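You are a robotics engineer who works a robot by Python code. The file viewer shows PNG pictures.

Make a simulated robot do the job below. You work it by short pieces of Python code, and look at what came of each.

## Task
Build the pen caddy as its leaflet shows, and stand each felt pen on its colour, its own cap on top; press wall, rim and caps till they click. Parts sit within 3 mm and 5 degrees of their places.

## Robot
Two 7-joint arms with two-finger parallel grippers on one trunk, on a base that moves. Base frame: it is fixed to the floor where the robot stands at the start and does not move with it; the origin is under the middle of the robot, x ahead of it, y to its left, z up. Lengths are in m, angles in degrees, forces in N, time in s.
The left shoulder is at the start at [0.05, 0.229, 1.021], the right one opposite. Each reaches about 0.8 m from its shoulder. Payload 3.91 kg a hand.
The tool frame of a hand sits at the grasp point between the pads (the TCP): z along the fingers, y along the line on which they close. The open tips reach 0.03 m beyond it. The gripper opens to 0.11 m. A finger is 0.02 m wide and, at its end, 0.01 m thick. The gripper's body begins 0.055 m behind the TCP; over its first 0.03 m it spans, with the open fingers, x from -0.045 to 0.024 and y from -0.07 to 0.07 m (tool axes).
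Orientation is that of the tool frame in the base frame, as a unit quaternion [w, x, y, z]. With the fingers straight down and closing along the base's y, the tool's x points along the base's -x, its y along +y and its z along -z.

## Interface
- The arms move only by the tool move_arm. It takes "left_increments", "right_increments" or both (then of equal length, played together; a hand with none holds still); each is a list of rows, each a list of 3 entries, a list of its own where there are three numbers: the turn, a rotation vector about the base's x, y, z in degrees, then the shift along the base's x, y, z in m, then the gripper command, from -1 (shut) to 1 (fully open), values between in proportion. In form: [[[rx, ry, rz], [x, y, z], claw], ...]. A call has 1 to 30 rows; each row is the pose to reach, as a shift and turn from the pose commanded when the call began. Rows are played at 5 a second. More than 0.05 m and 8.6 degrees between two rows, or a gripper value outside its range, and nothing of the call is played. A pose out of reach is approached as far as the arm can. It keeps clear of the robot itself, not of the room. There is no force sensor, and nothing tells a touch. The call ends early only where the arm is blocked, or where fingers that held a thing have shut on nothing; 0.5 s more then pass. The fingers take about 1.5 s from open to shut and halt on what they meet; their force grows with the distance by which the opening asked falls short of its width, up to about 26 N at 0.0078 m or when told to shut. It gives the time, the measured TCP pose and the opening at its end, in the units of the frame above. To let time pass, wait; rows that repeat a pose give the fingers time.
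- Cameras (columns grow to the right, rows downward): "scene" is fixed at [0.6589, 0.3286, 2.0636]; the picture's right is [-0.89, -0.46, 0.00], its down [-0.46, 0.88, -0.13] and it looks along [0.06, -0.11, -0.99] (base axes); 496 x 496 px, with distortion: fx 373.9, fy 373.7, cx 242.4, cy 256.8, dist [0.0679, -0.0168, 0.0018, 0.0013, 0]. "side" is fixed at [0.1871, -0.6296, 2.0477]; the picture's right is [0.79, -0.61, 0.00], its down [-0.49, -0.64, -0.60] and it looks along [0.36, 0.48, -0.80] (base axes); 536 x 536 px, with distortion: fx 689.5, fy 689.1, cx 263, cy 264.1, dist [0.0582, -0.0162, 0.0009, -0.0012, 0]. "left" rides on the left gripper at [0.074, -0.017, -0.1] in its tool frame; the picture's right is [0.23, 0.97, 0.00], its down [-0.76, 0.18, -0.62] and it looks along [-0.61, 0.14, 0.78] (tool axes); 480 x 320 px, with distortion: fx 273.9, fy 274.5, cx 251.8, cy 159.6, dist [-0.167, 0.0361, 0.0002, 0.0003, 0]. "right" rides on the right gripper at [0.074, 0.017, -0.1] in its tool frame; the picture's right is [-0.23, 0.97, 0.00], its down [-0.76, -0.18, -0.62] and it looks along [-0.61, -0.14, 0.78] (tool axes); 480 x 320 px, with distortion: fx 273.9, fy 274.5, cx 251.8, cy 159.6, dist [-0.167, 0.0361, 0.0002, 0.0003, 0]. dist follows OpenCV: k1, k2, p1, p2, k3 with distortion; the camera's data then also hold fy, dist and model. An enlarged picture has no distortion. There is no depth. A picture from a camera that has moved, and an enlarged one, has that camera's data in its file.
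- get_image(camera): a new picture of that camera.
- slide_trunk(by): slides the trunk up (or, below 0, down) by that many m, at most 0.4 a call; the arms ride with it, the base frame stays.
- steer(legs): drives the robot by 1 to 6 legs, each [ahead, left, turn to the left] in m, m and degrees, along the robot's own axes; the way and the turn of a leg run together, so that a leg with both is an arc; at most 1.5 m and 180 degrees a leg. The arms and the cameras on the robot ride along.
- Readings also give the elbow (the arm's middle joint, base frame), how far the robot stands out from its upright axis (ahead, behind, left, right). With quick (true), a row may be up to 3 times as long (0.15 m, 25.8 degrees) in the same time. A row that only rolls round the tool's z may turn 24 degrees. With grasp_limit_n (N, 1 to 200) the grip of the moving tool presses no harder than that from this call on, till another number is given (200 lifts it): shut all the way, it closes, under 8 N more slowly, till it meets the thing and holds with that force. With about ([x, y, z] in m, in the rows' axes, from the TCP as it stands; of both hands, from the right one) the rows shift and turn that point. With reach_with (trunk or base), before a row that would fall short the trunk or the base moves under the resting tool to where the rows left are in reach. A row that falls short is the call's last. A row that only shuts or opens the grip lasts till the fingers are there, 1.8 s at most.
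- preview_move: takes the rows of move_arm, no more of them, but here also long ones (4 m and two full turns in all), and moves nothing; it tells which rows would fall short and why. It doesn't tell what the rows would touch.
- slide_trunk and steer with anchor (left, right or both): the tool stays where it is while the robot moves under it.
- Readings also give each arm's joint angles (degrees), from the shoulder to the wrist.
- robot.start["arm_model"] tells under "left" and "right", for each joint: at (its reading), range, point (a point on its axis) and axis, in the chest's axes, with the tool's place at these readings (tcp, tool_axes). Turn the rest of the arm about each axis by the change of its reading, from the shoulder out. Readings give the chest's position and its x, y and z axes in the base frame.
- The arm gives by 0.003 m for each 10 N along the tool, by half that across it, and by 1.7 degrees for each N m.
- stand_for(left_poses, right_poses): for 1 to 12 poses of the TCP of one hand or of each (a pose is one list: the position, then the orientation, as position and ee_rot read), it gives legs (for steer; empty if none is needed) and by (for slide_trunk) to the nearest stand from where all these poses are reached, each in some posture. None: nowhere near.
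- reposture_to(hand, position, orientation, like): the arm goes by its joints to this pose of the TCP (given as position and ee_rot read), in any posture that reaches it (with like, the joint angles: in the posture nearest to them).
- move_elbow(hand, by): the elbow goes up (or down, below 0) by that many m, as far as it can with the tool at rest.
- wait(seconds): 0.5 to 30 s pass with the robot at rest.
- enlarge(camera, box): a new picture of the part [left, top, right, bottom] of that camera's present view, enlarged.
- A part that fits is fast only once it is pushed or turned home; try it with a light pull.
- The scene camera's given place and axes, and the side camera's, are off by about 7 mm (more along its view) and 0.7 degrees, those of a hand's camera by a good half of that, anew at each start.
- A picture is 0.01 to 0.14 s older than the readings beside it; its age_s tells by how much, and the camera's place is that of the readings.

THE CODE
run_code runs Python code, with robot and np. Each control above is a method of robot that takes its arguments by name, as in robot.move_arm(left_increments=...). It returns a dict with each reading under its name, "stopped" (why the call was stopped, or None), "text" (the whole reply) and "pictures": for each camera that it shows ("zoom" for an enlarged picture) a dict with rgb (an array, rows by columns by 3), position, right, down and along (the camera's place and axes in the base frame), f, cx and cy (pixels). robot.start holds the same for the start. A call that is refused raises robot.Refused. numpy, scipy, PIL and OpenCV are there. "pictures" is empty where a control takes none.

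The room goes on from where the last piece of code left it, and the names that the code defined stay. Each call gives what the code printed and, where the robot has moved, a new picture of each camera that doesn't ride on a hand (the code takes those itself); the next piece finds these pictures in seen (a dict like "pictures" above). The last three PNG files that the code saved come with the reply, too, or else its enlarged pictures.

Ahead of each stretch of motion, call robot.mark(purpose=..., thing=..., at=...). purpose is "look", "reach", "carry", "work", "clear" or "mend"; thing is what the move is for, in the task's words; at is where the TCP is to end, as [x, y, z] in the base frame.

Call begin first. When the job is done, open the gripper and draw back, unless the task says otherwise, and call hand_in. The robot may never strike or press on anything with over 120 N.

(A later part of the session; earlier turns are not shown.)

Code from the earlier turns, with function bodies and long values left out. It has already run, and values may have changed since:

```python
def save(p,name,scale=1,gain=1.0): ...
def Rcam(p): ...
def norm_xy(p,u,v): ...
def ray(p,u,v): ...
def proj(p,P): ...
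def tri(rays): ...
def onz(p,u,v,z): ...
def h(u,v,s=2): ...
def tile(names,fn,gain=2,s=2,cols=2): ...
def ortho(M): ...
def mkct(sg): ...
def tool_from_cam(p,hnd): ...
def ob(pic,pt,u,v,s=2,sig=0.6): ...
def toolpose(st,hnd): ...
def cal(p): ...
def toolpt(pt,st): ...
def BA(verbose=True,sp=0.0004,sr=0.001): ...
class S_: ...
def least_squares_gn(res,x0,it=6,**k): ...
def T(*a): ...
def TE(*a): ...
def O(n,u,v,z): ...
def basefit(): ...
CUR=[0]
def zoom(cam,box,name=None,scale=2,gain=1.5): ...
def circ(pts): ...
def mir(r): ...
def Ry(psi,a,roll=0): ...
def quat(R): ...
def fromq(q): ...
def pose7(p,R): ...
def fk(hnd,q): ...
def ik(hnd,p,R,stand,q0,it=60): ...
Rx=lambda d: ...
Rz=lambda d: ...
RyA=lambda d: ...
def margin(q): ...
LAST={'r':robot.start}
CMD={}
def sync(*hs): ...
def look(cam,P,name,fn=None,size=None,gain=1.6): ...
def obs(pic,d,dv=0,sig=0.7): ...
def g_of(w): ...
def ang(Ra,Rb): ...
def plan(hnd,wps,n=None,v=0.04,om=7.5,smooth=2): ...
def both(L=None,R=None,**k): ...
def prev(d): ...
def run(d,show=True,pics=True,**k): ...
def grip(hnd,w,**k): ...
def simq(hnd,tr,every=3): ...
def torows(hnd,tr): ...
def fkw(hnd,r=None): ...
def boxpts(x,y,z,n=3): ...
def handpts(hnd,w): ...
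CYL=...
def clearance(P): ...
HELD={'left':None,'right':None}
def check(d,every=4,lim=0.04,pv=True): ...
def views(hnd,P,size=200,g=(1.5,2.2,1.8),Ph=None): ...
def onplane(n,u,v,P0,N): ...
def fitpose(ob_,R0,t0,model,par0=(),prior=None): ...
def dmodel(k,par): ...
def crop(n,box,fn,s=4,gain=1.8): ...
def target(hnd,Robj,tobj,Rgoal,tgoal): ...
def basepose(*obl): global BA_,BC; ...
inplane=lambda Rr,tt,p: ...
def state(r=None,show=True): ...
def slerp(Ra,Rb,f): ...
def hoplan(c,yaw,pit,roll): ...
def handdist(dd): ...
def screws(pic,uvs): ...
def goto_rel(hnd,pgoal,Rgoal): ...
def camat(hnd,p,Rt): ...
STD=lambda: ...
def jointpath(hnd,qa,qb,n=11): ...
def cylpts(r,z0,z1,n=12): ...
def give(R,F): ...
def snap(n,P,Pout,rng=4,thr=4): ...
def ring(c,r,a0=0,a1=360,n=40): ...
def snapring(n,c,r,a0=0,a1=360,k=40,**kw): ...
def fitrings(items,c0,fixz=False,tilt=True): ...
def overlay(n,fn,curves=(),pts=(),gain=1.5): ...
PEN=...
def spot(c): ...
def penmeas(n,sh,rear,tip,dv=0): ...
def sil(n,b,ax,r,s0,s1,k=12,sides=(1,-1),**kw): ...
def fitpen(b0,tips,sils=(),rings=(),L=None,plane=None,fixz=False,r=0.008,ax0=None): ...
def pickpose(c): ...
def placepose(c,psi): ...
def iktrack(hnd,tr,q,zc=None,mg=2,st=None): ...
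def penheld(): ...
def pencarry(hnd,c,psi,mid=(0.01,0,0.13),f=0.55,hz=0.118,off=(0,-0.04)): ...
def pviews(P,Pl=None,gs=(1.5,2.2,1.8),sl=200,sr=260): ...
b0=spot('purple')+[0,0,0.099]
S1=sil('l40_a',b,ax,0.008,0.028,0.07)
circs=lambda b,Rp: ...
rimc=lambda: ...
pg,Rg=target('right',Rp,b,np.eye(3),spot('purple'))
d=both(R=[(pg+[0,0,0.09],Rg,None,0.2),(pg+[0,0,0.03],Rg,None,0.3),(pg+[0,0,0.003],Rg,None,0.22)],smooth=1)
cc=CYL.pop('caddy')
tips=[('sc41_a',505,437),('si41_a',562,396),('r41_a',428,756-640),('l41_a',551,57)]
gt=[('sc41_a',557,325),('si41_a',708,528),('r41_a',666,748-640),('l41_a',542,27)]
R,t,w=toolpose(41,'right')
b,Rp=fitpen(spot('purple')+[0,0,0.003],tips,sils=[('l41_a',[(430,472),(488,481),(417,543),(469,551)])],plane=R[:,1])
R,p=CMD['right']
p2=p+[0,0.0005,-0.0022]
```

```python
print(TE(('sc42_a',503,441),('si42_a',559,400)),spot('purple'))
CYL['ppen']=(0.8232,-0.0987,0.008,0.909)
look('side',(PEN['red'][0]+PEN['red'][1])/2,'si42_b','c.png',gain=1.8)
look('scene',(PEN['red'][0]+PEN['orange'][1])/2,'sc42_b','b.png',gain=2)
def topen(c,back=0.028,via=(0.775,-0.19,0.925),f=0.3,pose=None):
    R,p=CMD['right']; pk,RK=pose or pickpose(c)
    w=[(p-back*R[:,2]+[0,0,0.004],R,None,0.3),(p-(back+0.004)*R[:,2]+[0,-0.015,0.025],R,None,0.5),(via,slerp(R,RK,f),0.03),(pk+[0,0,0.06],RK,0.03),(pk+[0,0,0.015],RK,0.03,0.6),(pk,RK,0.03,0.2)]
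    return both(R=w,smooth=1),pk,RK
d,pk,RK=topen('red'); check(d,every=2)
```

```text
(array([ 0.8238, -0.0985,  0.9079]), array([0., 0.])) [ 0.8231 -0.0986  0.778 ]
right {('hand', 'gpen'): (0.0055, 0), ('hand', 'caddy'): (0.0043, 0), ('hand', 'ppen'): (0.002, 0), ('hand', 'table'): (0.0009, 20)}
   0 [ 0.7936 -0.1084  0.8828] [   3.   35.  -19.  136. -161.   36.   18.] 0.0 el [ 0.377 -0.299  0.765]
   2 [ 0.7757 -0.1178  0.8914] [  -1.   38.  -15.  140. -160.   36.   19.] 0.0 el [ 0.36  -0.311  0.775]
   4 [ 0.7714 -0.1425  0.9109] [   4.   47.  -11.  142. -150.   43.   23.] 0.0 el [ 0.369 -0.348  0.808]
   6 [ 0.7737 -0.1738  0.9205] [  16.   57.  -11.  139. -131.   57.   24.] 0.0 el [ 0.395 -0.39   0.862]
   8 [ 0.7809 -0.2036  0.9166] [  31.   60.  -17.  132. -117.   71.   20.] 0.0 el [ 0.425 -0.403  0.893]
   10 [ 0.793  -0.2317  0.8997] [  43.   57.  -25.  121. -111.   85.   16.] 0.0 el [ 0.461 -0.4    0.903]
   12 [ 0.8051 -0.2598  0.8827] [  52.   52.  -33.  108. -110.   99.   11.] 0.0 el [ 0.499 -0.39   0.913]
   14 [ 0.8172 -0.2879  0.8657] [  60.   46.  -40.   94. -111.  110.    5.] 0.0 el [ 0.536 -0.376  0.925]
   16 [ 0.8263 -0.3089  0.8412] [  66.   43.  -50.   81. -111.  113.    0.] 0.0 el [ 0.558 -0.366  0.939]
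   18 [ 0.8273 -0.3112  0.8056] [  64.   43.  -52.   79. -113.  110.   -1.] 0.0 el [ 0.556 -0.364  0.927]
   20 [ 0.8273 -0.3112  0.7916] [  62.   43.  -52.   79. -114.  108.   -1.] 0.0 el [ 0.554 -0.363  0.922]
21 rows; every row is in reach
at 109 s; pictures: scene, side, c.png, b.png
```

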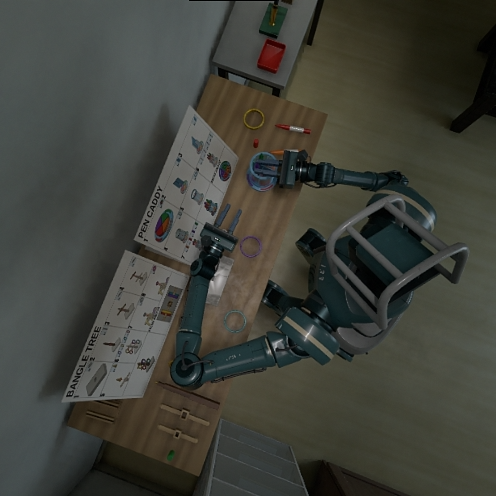

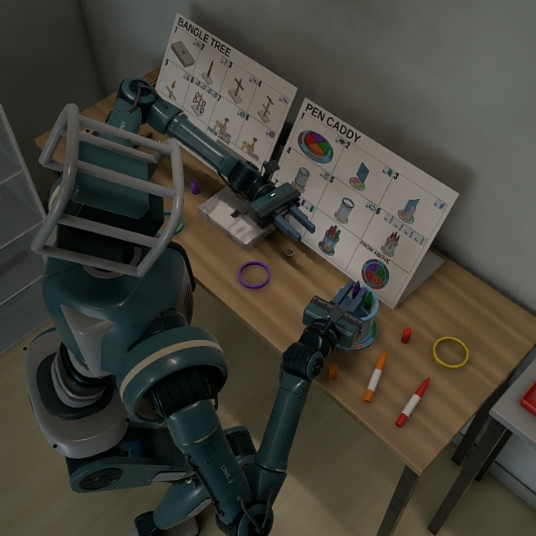

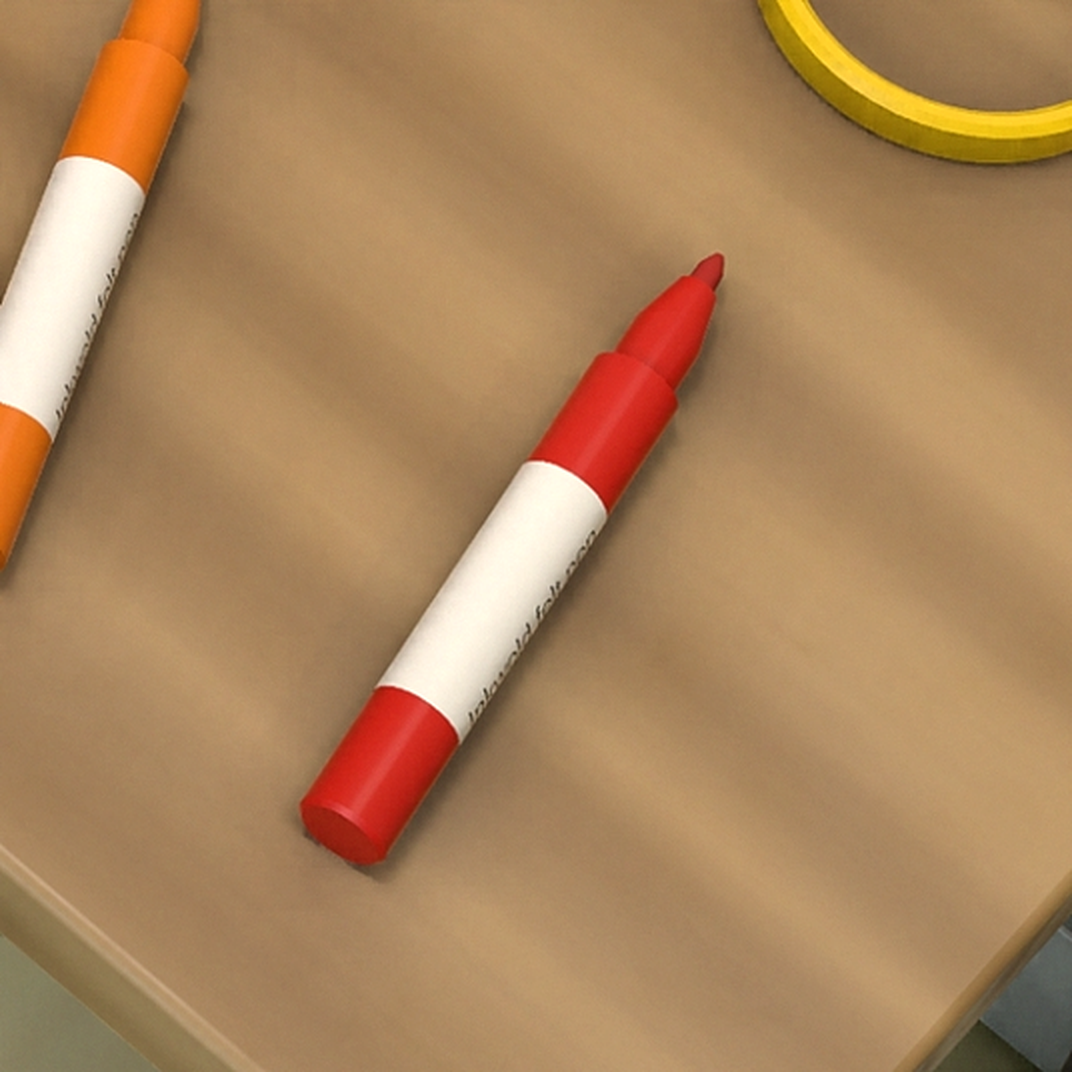

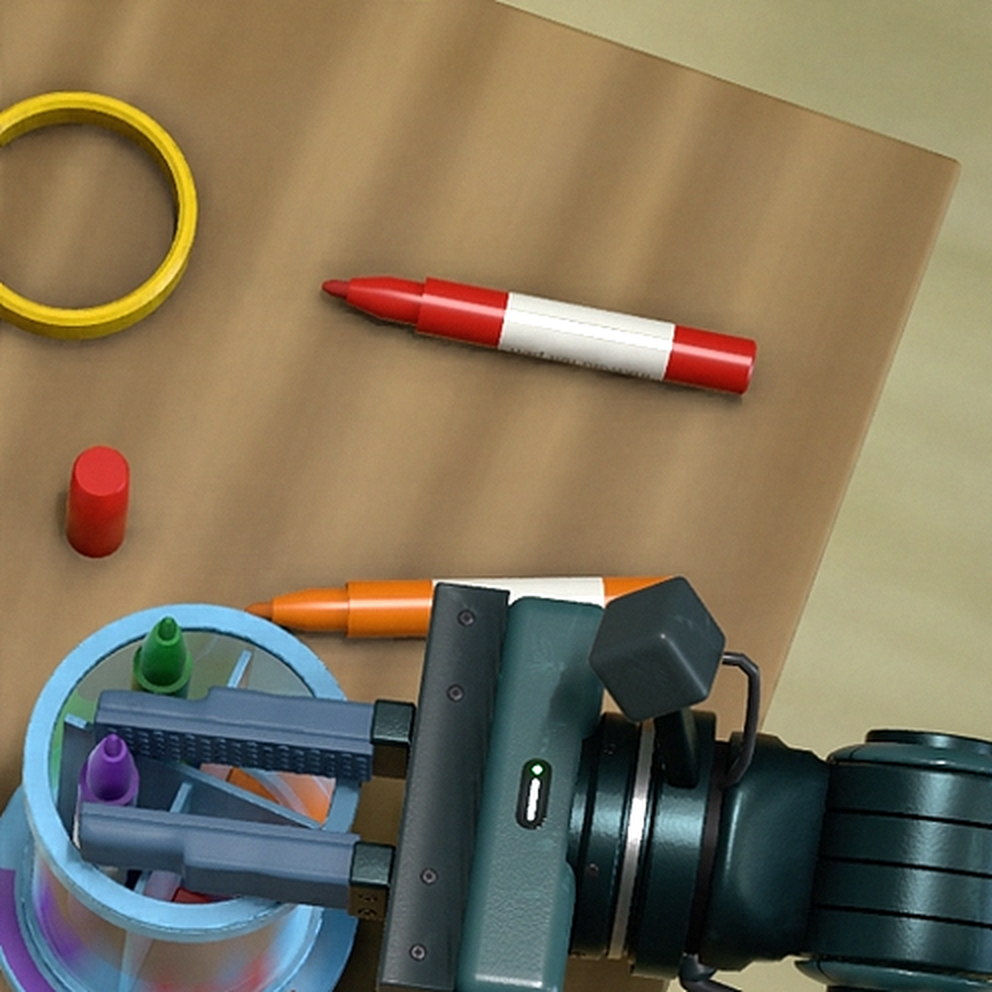

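```python
m1=penmeas('si42_b',[(597,357),(678,403)],[(375,689),(459,741)],(720,255))
m2=penmeas('sc42_b',[(427,279),(417,331)],[(674,324),(665,380)],(323,287))
print(m1,m2,PEN['red'])
PEN['red']=((m1[0]+m2[0]+PEN['red'][0])/3,(m1[1]+m2[1]+PEN['red'][1])/3)
pk,RK=pickpose('red'); pk=pk+[0,0,0.0007]
d,pk,RK=topen('red',pose=(pk,RK),via=(0.78,-0.19,0.928),back=0.024)
print([ (i,round(clearance(handpts('right',(g+1)*.055)@R.T+p)['caddy'],4),round(clearance(handpts('right',(g+1)*.055)@R.T+p)['gpen'],4)) for i,(p,R,g) in enumerate(d['right'][:12])])
robot.mark(purpose='reach',thing='red felt pen',at=[float(a) for a in pk])
r=run(d,show='right'); n=CUR[0]
look('right',PEN['red'][0]*0.3+PEN['red'][1]*0.7,f'r{n}_a',size=220); tile([f'r{n}',f'r{n}_a'],'a.png',gain=1.6)
look('left',np.array([0.815,-0.12,0.84]),f'l{n}_a',size=200); tile([f'l{n}_a'],'b.png',gain=1.4)
```

```text
dia 0.0152 0.0157 shoulder [ 0.8246 -0.3119  0.768 ] label end -0.0753 tip 0.0291 yaw 16.01 16.03
dia 0.0167 0.0179 shoulder [ 0.8234 -0.312   0.768 ] label end -0.075 tip 0.03 yaw 16.41 16.27
(array([ 0.728 , -0.3396,  0.768 ]), array([ 0.8526, -0.3039,  0.768 ])) (array([ 0.727 , -0.3404,  0.768 ]), array([ 0.8522, -0.3034,  0.768 ])) (array([ 0.7275, -0.3388,  0.768 ]), array([ 0.8533, -0.304 ,  0.768 ]))
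[(0, np.float64(0.0045), np.float64(0.0053)), (1, np.float64(0.008), np.float64(0.0049)), (2, np.float64(0.0161), np.float64(0.0047)), (3, np.float64(0.0261), np.float64(0.0082)), (4, np.float64(0.0315), np.float64(0.0145)), (5, np.float64(0.0335), np.float64(0.0178)), (6, np.float64(0.0351), np.float64(0.0212)), (7, np.float64(0.0331), np.float64(0.0265)), (8, np.float64(0.0301), np.float64(0.036)), (9, np.float64(0.0343), np.float64(0.0481)), (10, np.float64(0.0436), np.float64(0.0616)), (11, np.float64(0.0555), np.float64(0.0742))]
43 right [ 0.8276 -0.3114  0.7925] w 0.0302 q [  70.   46.  -66.   79. -105.  102.    1.] el [0.5509, -0.374, 0.9521]
    vs cmd mm: fk [ 0.5 -0.4  0.9] cam [ 0.7 -0.5 -0.9] read [ 0.6  0.4 -1. ] deg [-0.18 -0.08  0.08]
stopped None chest [0.3828, 0.1118, 1.0198] [-0.241, 0.262]
at 113 s; pictures: scene, side, a.png, b.png
```

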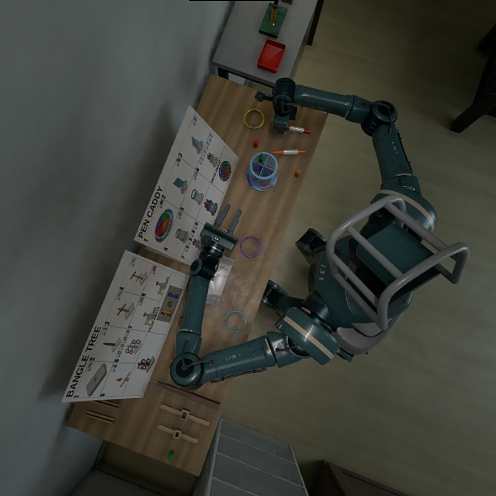

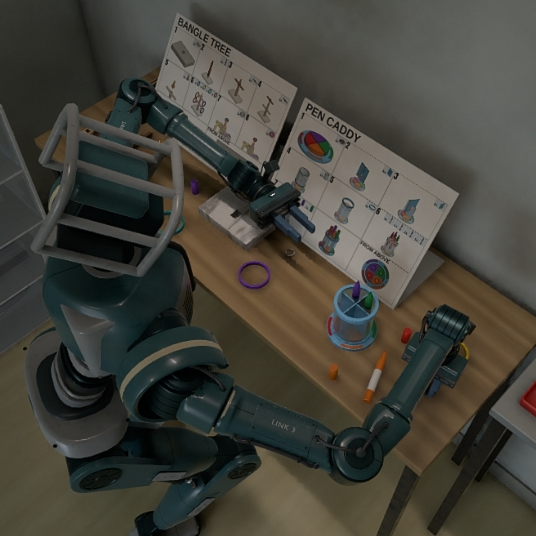

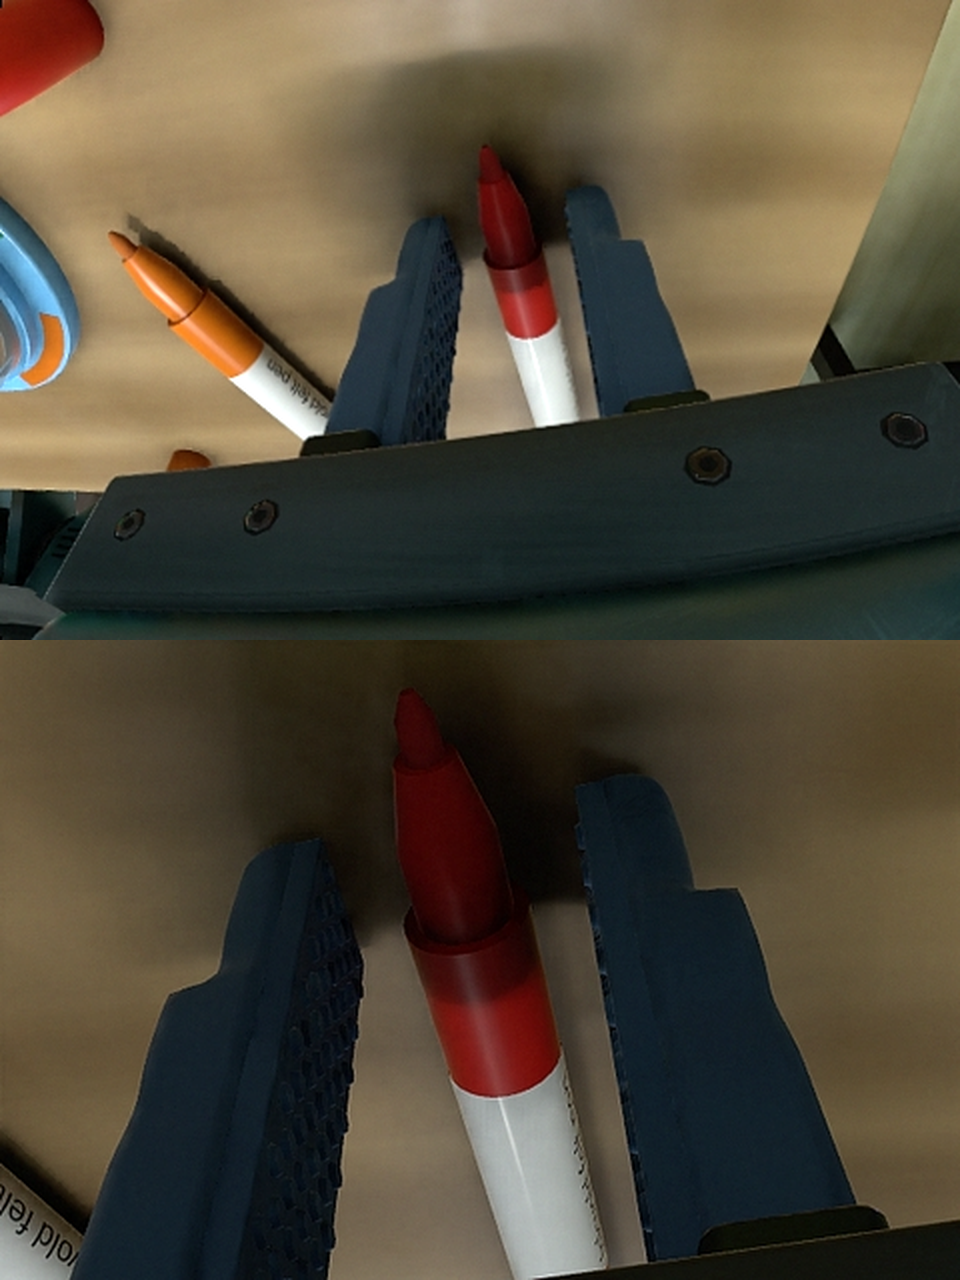

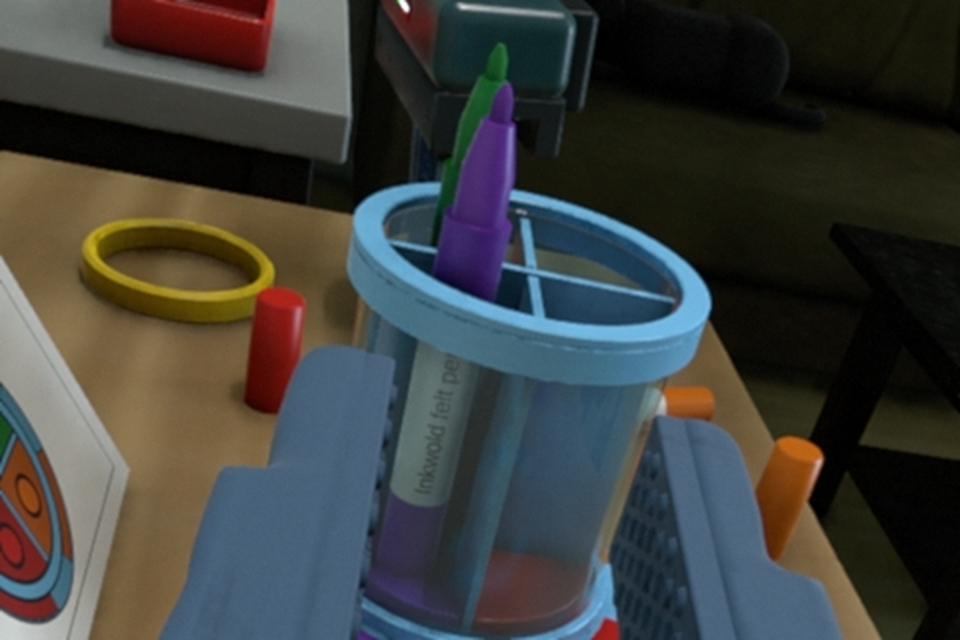

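```python
def fkw(hnd,r=None):
    r=r or LAST['r']; R,t,_,_=fk(hnd,r[hnd+'_joint angles']); Rb=Rz(-12.0); return Rb@R,Rb@t+np.array(r['chest position'])+[-0.001,0.0003,0.0004]
r=grip('right',0.0,show='right'); HELD['right']=penheld()
for psi in(40,50,60):
    dd,pp,RP=pencarry('right','red',psi,mid=(-0.01,-0.03,0.14),hz=0.118,off=(-0.008,-0.04),f=0.6)
    print(psi); d2={'right':dd['right']+[(pp+[0,0,z],RP,-1.0) for z in np.linspace(0.09,0,7)]}; check(d2,every=3)
```

```text
44 right [ 0.8269 -0.311   0.7912] w 0.0146 q [  70.   46.  -66.   79. -105.  102.    1.] el [0.5509, -0.374, 0.9521]
    vs cmd mm: fk [-0.6  0.2 -1.3] cam [ 0.7 -0.5 -0.9] read [ 0.6  0.4 -1. ] deg [-0.24  0.02  0.07]
stopped None chest [0.3828, 0.1119, 1.0198] [-0.241, 0.262]
40
right {('hand', 'table'): (0.0214, 0), ('held', 'table'): (0.0192, 25), ('held', 'caddy'): (-0.0291, 25), ('held', 'gpen'): (0.0265, 15), ('held', 'ppen'): (0.0186, 25), ('hand', 'ppen'): (0.0123, 25), ('hand', 'gpen'): (0.0235, 23), ('hand', 'caddy'): (0.0041, 25)}
   0 [ 0.827  -0.3111  0.8121] [  72.   46.  -65.   79. -104.  104.    1.] 0.0 el [ 0.553 -0.376  0.96 ]
   3 [ 0.8205 -0.2994  0.8822] [ 75.  51. -59.  88. -99. 104.   3.] 0.0 el [ 0.535 -0.391  0.979]
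   6 [ 0.8052 -0.2722  0.9284] [ 69.  62. -49. 104. -91.  88.   3.] 0.0 el [ 0.477 -0.416  0.978]
   9 [ 0.79   -0.2433  0.9725] [ 60.  73. -40. 115. -82.  65.  -2.] 0.0 el [ 0.418 -0.43   0.984]
   12 [ 0.7744 -0.1939  0.9906] [ 47.  82. -37. 127. -75.  33. -11.] 0.0 el [ 0.369 -0.432  0.997]
   15 [ 0.7667 -0.1396  0.9988] [ 44.  80. -42. 134. -85.  12.  -8.] 0.0 el [ 0.376 -0.431  0.984]
   18 [ 0.7711 -0.1157  0.9817] [  42.   74.  -43.  135. -111.   13.   13.] 0.0 el [ 0.396 -0.427  0.959]
   21 [ 0.7711 -0.1157  0.9427] [  35.   73.  -44.  134. -118.    9.   12.] 0.0 el [ 0.391 -0.424  0.946]
   24 [ 0.7711 -0.1157  0.8977] [  29.   72.  -47.  131. -122.    3.    9.] 0.0 el [ 0.388 -0.42   0.93 ]
   25 [ 0.7711 -0.1157  0.8827] [  27.   71.  -48.  130. -124.    2.    8.] 0.0 el [ 0.387 -0.418  0.925]
26 rows; every row is in reach
50
right {('hand', 'table'): (0.0207, 0), ('held', 'table'): (0.0192, 26), ('held', 'caddy'): (-0.0293, 26), ('held', 'gpen'): (0.0271, 16), ('held', 'ppen'): (0.0185, 19), ('hand', 'ppen'): (0.0098, 25), ('hand', 'gpen'): (0.0199, 25), ('hand', 'caddy'): (0.0041, 26)}
   0 [ 0.827  -0.3111  0.8114] [  72.   46.  -65.   79. -104.  104.    1.] 0.0 el [ 0.553 -0.376  0.959]
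   3 [ 0.8215 -0.301   0.8798] [ 76.  50. -60.  86. -99. 105.   2.] 0.0 el [ 0.538 -0.389  0.979]
   6 [ 0.8077 -0.276   0.9233] [ 70.  60. -50. 100. -89.  91.  -1.] 0.0 el [ 0.487 -0.413  0.977]
   9 [ 0.7939 -0.2505  0.9661] [ 62.  70. -40. 109. -78.  72.  -8.] 0.0 el [ 0.435 -0.426  0.978]
   12 [ 0.78   -0.2081  0.9874] [ 48.  77. -34. 118. -64.  47. -22.] 0.0 el [ 0.39  -0.431  0.98 ]
   15 [ 0.7682 -0.1588  0.999 ] [ 32.  76. -26. 125. -47.  28. -47.] 0.0 el [ 0.38  -0.428  0.961]
   18 [ 0.7738 -0.1194  0.9884] [ 39.  71. -36. 128. -60.  22. -39.] 0.0 el [ 0.404 -0.423  0.944]
   21 [ 0.774  -0.1185  0.9577] [ 32.  70. -35. 127. -58.  21. -46.] 0.0 el [ 0.399 -0.42   0.93 ]
   24 [ 0.774  -0.1185  0.9127] [ 22.  66. -32. 125. -55.  21. -57.] 0.0 el [ 0.391 -0.41   0.903]
   26 [ 0.774  -0.1185  0.8827] [ 17.  63. -30. 123. -54.  22. -64.] 0.0 el [ 0.386 -0.401  0.883]
27 rows; every row is in reach
60
right {('hand', 'table'): (0.0211, 0), ('held', 'table'): (0.0192, 26), ('held', 'caddy'): (-0.0292, 23), ('held', 'gpen'): (0.0269, 16), ('held', 'ppen'): (0.0188, 26), ('hand', 'ppen'): (0.0082, 26), ('hand', 'gpen'): (0.0169, 25), ('hand', 'caddy'): (0.0041, 26)}
   0 [ 0.827  -0.3111  0.8119] [  72.   46.  -65.   79. -104.  104.    1.] 0.0 el [ 0.553 -0.376  0.96 ]
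   3 [ 0.8215 -0.3009  0.8804] [ 76.  50. -59.  86. -98. 105.   1.] 0.0 el [ 0.539 -0.389  0.979]
   6 [ 0.8085 -0.2765  0.9234] [ 70.  60. -49.  97. -87.  92.  -5.] 0.0 el [ 0.49  -0.411  0.976]
   9 [ 0.7955 -0.2518  0.9659] [ 62.  67. -40. 104. -73.  76. -15.] 0.0 el [ 0.446 -0.424  0.973]
   12 [ 0.7826 -0.2105  0.9872] [ 48.  72. -31. 111. -58.  57. -31.] 0.0 el [ 0.411 -0.427  0.963]
   15 [ 0.7716 -0.1622  0.9988] [ 33.  68. -23. 117. -44.  44. -52.] 0.0 el [ 0.406 -0.419  0.928]
   18 [ 0.777  -0.1219  0.9885] [ 35.  63. -28. 120. -50.  39. -50.] 0.0 el [ 0.426 -0.41   0.91 ]
   21 [ 0.7773 -0.1209  0.9577] [ 30.  62. -28. 119. -50.  38. -56.] 0.0 el [ 0.419 -0.406  0.897]
   24 [ 0.7773 -0.1209  0.9127] [ 23.  59. -27. 117. -49.  38. -64.] 0.0 el [ 0.409 -0.397  0.876]
   26 [ 0.7773 -0.1209  0.8827] [ 19.  57. -27. 115. -49.  39. -69.] 0.0 el [ 0.403 -0.389  0.862]
27 rows; every row is in reach
at 114 s; pictures: scene, side
```

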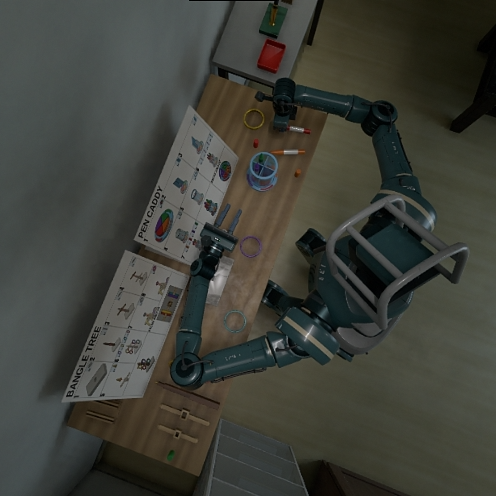

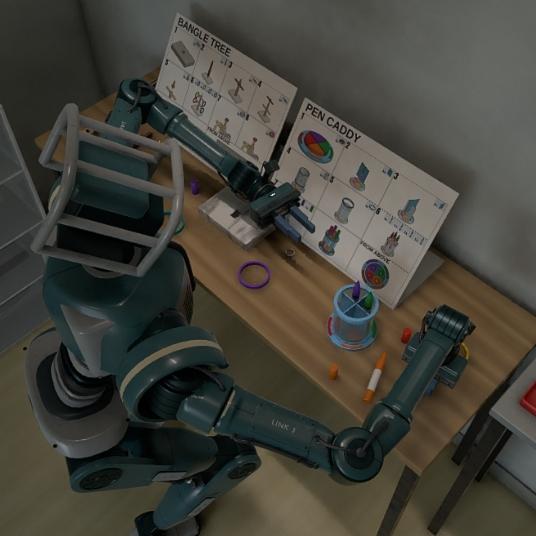

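```python
dd,pp,RP=pencarry('right','red',50,mid=(-0.01,-0.03,0.14),hz=0.118,off=(-0.008,-0.04),f=0.6)
check(dd,every=30,pv=False)
robot.mark(purpose='carry',thing='red felt pen',at=[float(a) for a in pp])
r=run(dd,show='right')
pviews(spot('red')+[0,0,0.15],sr=400)
```

```text
right {('hand', 'table'): (0.0207, 0), ('held', 'table'): (0.0203, 0), ('held', 'caddy'): (0.0122, 19), ('held', 'gpen'): (0.0271, 16), ('held', 'ppen'): (0.0185, 19)}
   0 [ 0.827  -0.3111  0.8114] [  72.   46.  -65.   79. -104.  104.    1.] 0.0 el [ 0.553 -0.376  0.959]
   19 [ 0.774  -0.1185  0.9817] [ 38.  71. -36. 128. -59.  22. -40.] 0.0 el [ 0.404 -0.423  0.941]
45 right [ 0.7744 -0.1177  0.9809] w 0.0146 q [ 41.  72. -40. 128. -56.  20. -42.] el [0.4036, -0.4268, 0.949]
    vs cmd mm: fk [ 0.   1.3 -0.7] cam [ 1.4  0.3 -1.9] read [ 0.7  0.2 -0.1] deg [0.1  0.11 0.24]
stopped None chest [0.3828, 0.1119, 1.0194] [-0.241, 0.262]
at 119 s; pictures: scene, side, a.png, b.png, c.png
```

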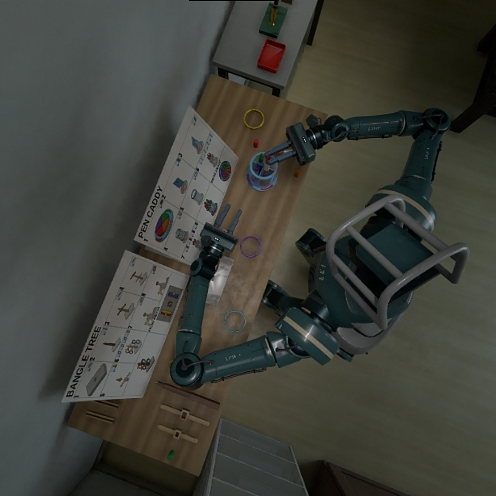

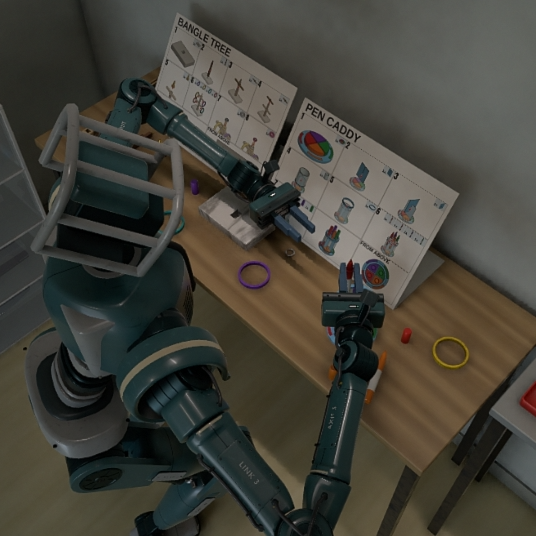

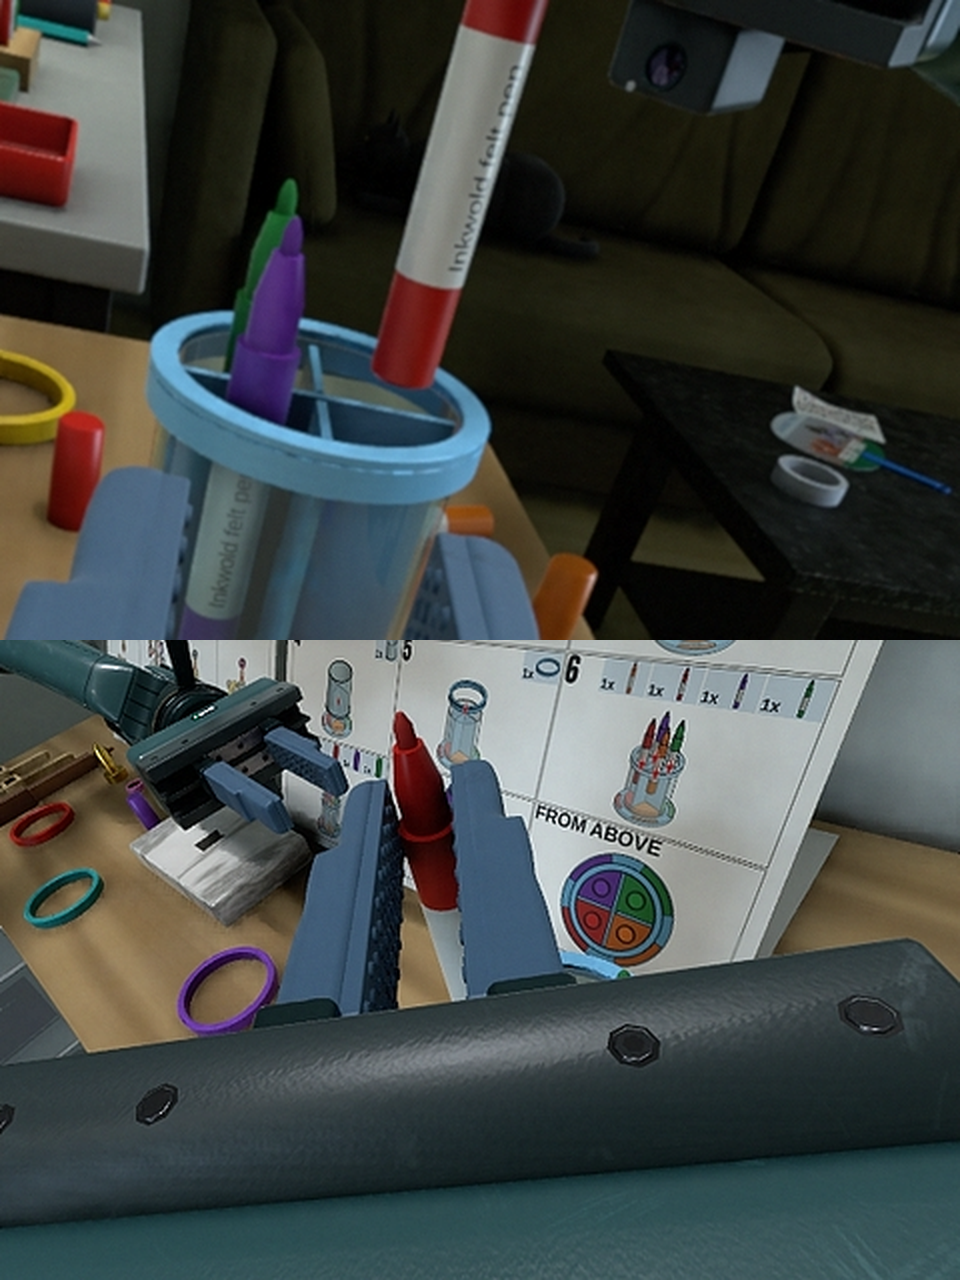

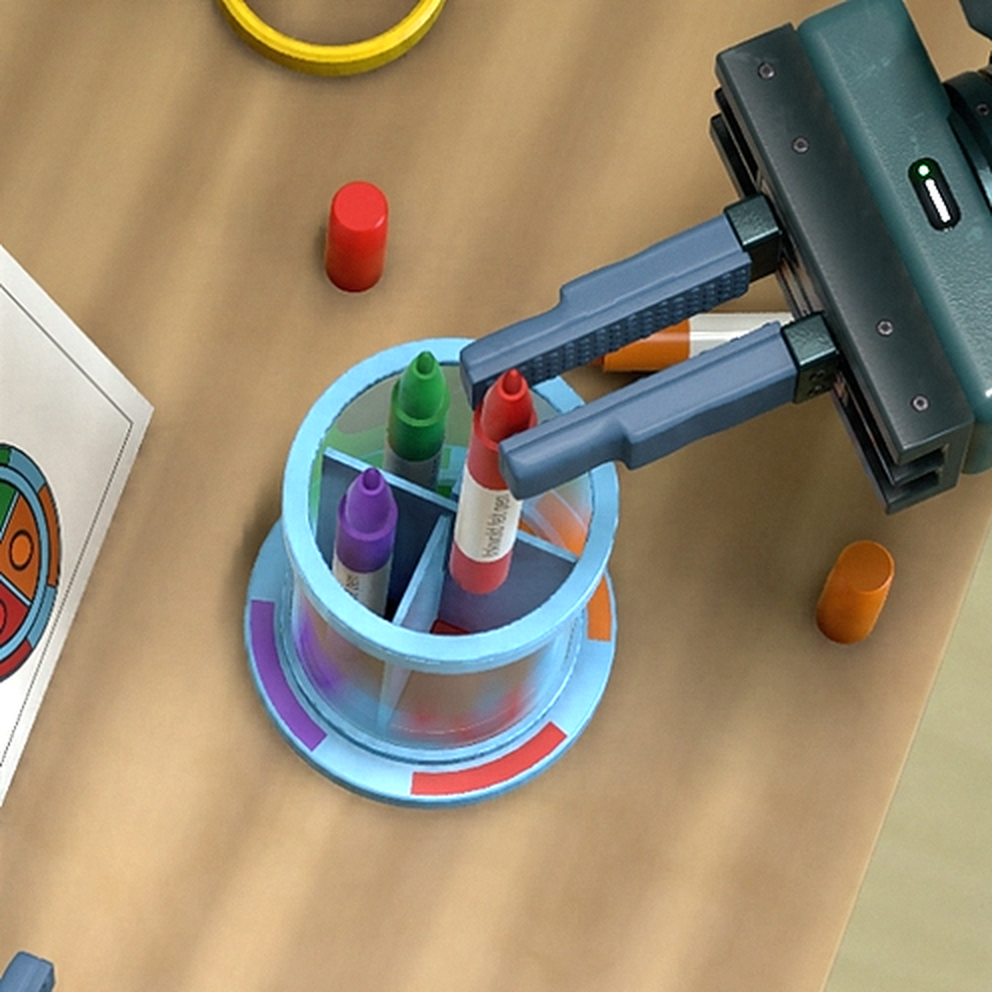

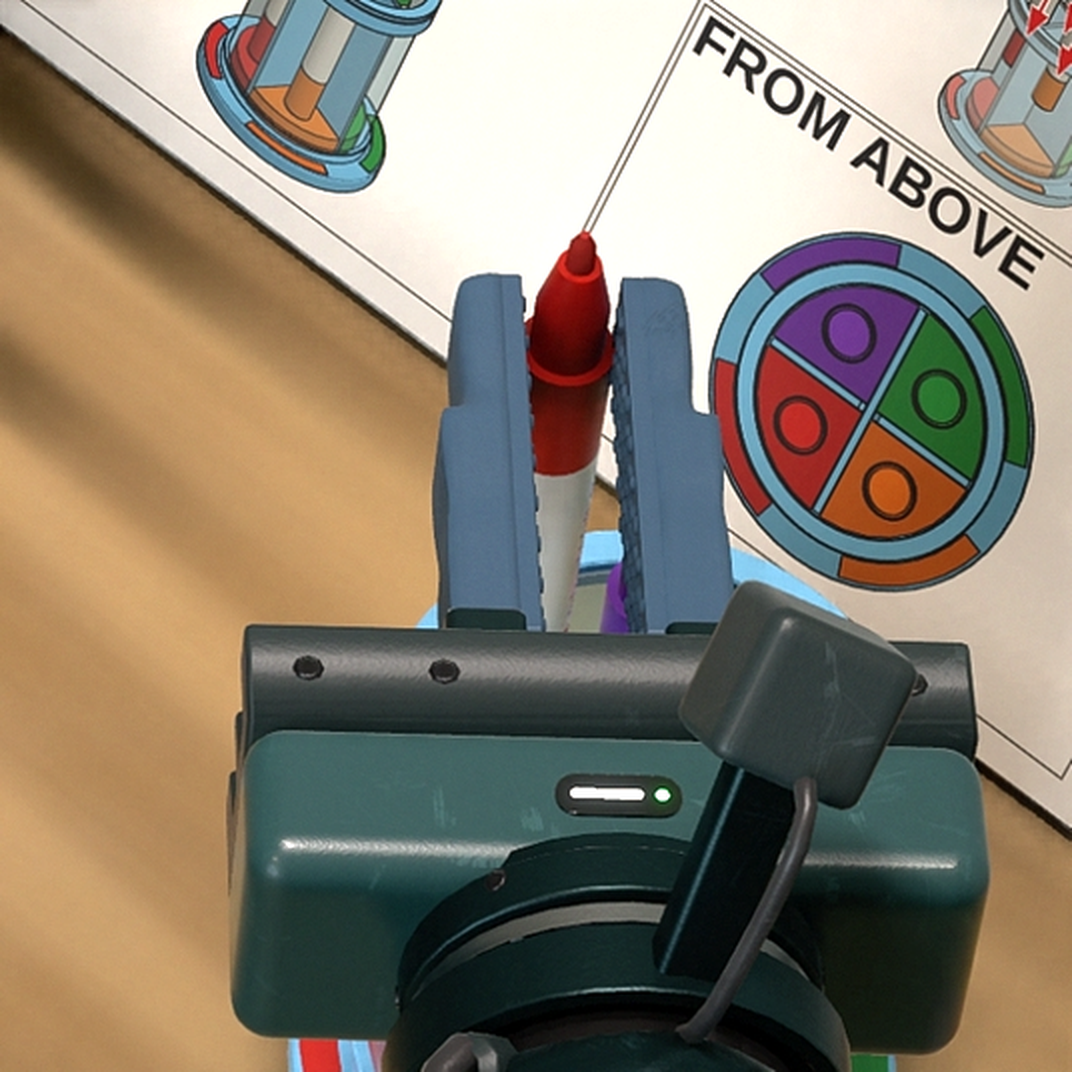

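```python
tips=[('sc45_a',514,373),('si45_a',585,235),('r45_a',401,713-640)]
print(TE(*tips),TE(*tips[:2]), spot('red'))
R,t,w=toolpose(45,'right'); b0=spot('red')+[0,0,0.099]
b,Rp=fitpen(b0,tips,sils=[('l45_a',[(396,272),(463,289),(460,25),(537,42),(372,362),(434,380)]),('sc45_a',[(454,541),(513,549),(466,482)]),('si45_a',[(597,458),(571,610)])],rings=[('sc45_a',0,[(477,594),(462,589),(494,590)])],plane=R[:,1])
overlay('l45_a','a.png',circs(b,Rp)+rimc()); overlay('sc45_a','b.png',circs(b,Rp)+rimc())
assert np.linalg.norm(b-b0)<0.003 and ang(Rp,np.eye(3))<1.2
pg,Rg=target('right',Rp,b,np.eye(3),spot('red'))
d=both(R=[(pg+[0,0,0.09],Rg,None,0.25),(pg+[0,0,0.03],Rg,None,0.45),(pg+[0,0,0.0032],Rg,None,0.25)],smooth=1)
cc=CYL.pop('caddy'); check(d,every=30); CYL['caddy']=cc
robot.mark(purpose='carry',thing='red felt pen',at=[float(a) for a in pg])
r=run(d,show='right')
pviews(spot('red')+[0,0,0.09],Pl=spot('red')+[0,0,0.065],sr=300)
```

```text
(array([ 0.7904, -0.0994,  1.0073]), array([0.1, 0.4, 0.4])) (array([ 0.7904, -0.0994,  1.0077]), array([0.1, 0.1])) [ 0.7887 -0.1007  0.778 ]
bottom [ 0.7888 -0.0991  0.8779] tip [ 0.7902 -0.0995  1.0074] tilt [0.16 0.61] sd [0.12 0.1 ] med res 1.15 tip res 2.0
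right {('held', 'gpen'): (0.0324, 2), ('held', 'ppen'): (0.0186, 0), ('hand', 'gpen'): (0.0208, 6), ('hand', 'ppen'): (0.0115, 6), ('held', 'table'): (0.0214, 8)}
   0 [ 0.7734 -0.1192  0.9757] [ 39.  72. -39. 128. -55.  20. -45.] 0.0 el [ 0.401 -0.424  0.947]
   8 [ 0.7727 -0.1199  0.8849] [ 18.  65. -32. 123. -49.  21. -68.] 0.0 el [ 0.385 -0.405  0.891]
9 rows; every row is in reach
46 right [ 0.7727 -0.1193  0.8844] w 0.0146 q [ 18.  65. -32. 123. -50.  21. -67.] el [0.3872, -0.4041, 0.8888]
    vs cmd mm: fk [-0.4  0.6 -0.7] cam [ 0.3  0.6 -0.6] read [0.7 0.3 0.3] deg [0.04 0.11 0.16]
stopped None chest [0.3828, 0.1119, 1.0194] [-0.241, 0.262]
at 121 s; pictures: scene, side, a.png, b.png, c.png
```

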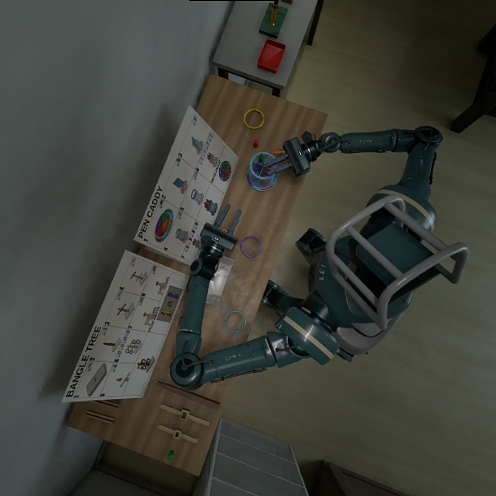

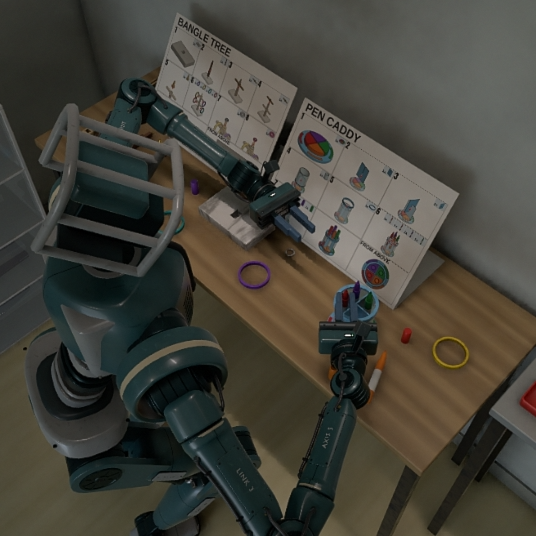

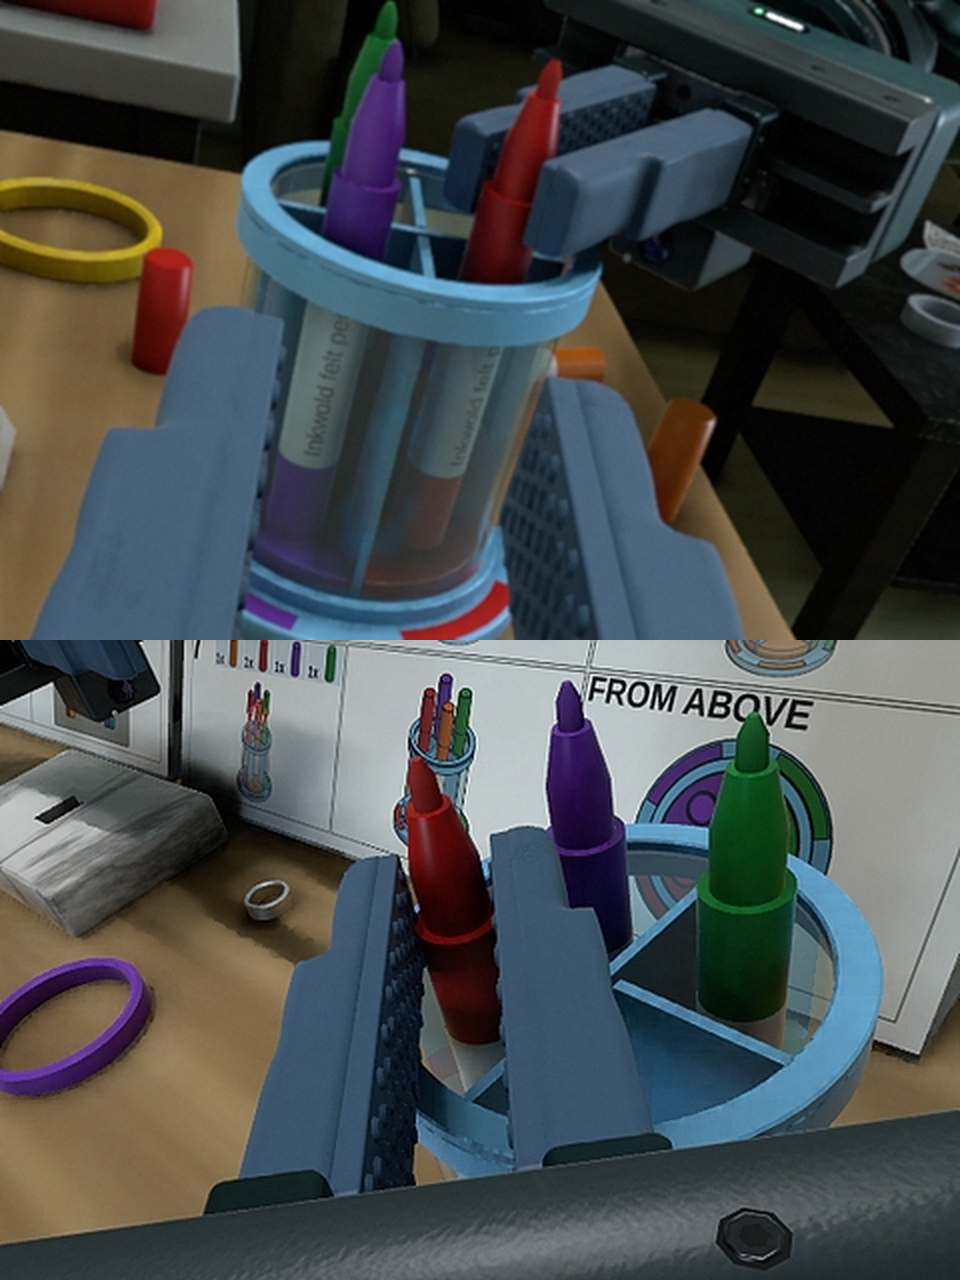

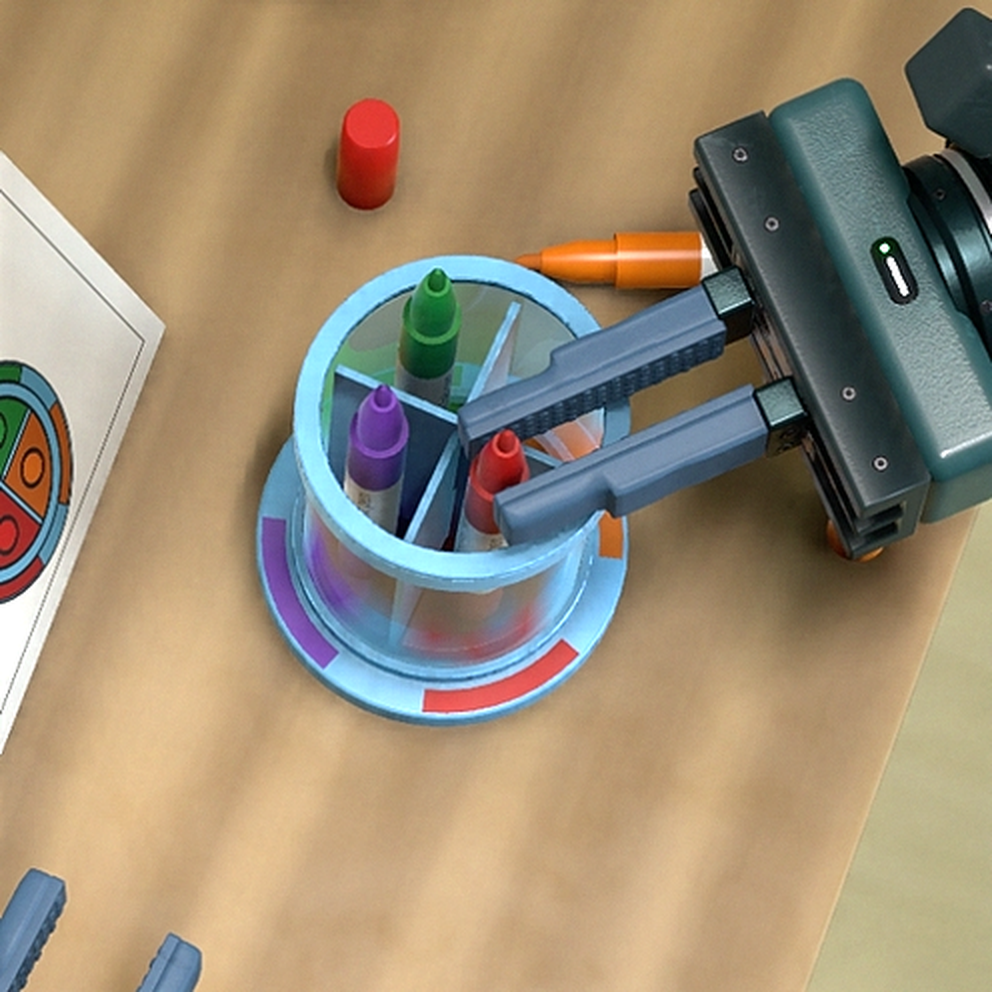

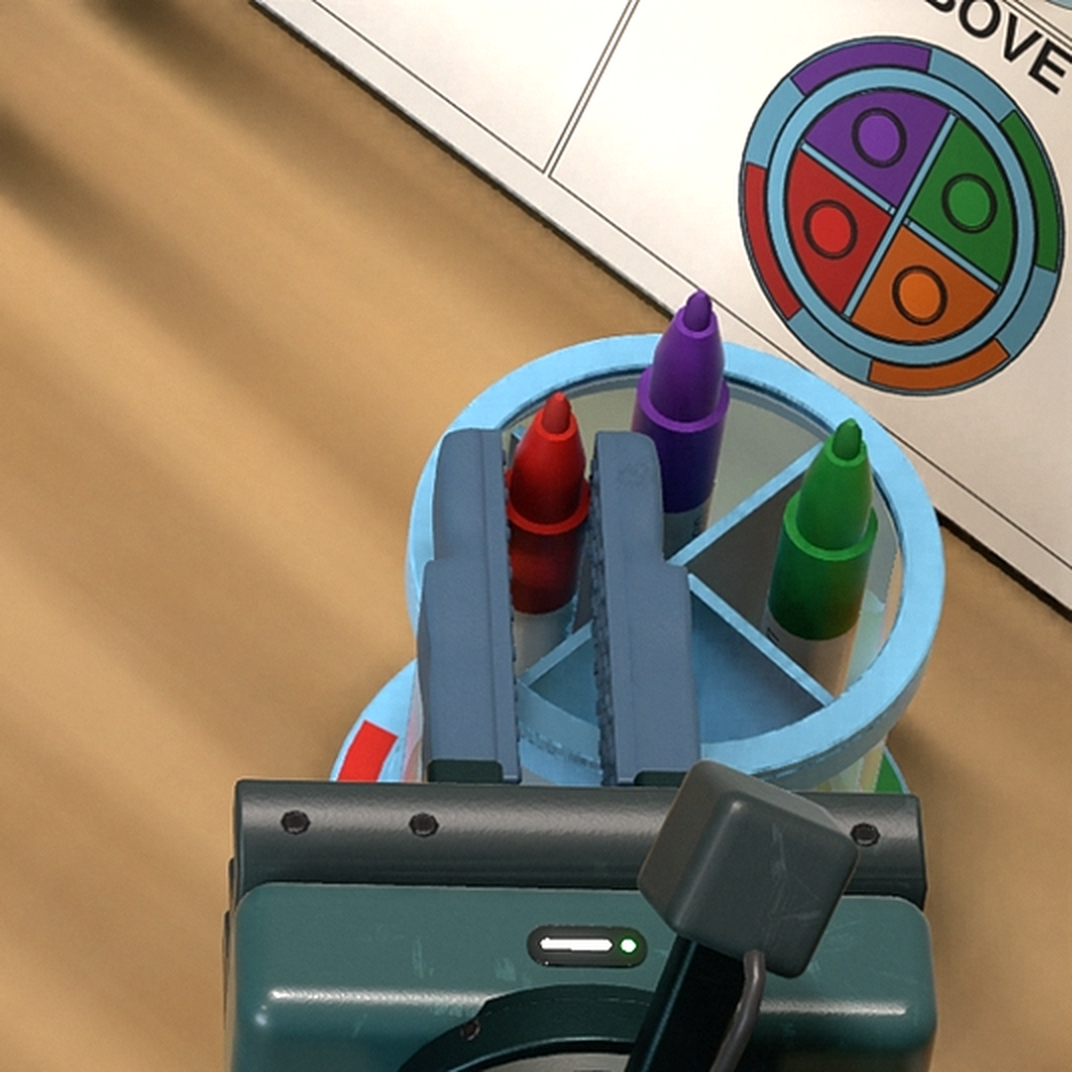

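```python
tips=[('sc46_a',507,433),('si46_a',560,395),('r46_a',417,760-640),('l46_a',555,62)]
T4,e4=TE(*tips); T2,e2=TE(*tips[:2]); print(T4,e4,T2,e2,spot('red'))
print(TE(('sc46_a',384,387),('si46_a',701,293)),TE(('sc46_a',438,272),('si46_a',851,422)))
dv=spot('red')*[1,1,0]+[0,0,0.9077]-(T4+T2)/2; print(dv)
assert np.abs(dv[:2]).max()<0.0015 and -0.0045<dv[2]<0
R,p=CMD['right']; p2=p+dv
r=run({'right':[(p+dv*[1,1,0.55],R,-1.0),(p2,R,-1.0),(p2,R,-1.0)]},pics=False)
robot.mark(purpose='clear',thing='red felt pen',at=[float(a) for a in p2-0.025*R[:,2]+[0,0,0.01]])
r=grip('right',0.024,show='right'); HELD['right']=None
pviews(spot('red')+[0,0,0.09],Pl=spot('red')+[0,0,0.065],sr=300)
```

```text
[ 0.7882 -0.101   0.911 ] [0.5 0.7 0.5 0.7] [ 0.7887 -0.1011  0.9116] [0. 0.] [ 0.7887 -0.1007  0.778 ]
(array([ 0.8236, -0.0985,  0.9082]), array([0.1, 0.1])) (array([ 0.8256, -0.1336,  0.9078]), array([0.1, 0.1]))
[ 0.0003  0.0003 -0.0036]
47 right [ 0.7732 -0.1196  0.881 ] w 0.0236 q [ 18.  64. -32. 122. -50.  21. -68.] el [0.3856, -0.4026, 0.8878]
    vs cmd mm: fk [-0.2  0.5 -0.2] cam [ 0.5 -1.4 -0.7] read [ 1.1 -0.6 -0.2] deg [0.14 0.01 0.15]
stopped None chest [0.3828, 0.1119, 1.0194] [-0.241, 0.262]
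at 122 s; pictures: scene, side, a.png, b.png, c.png
```

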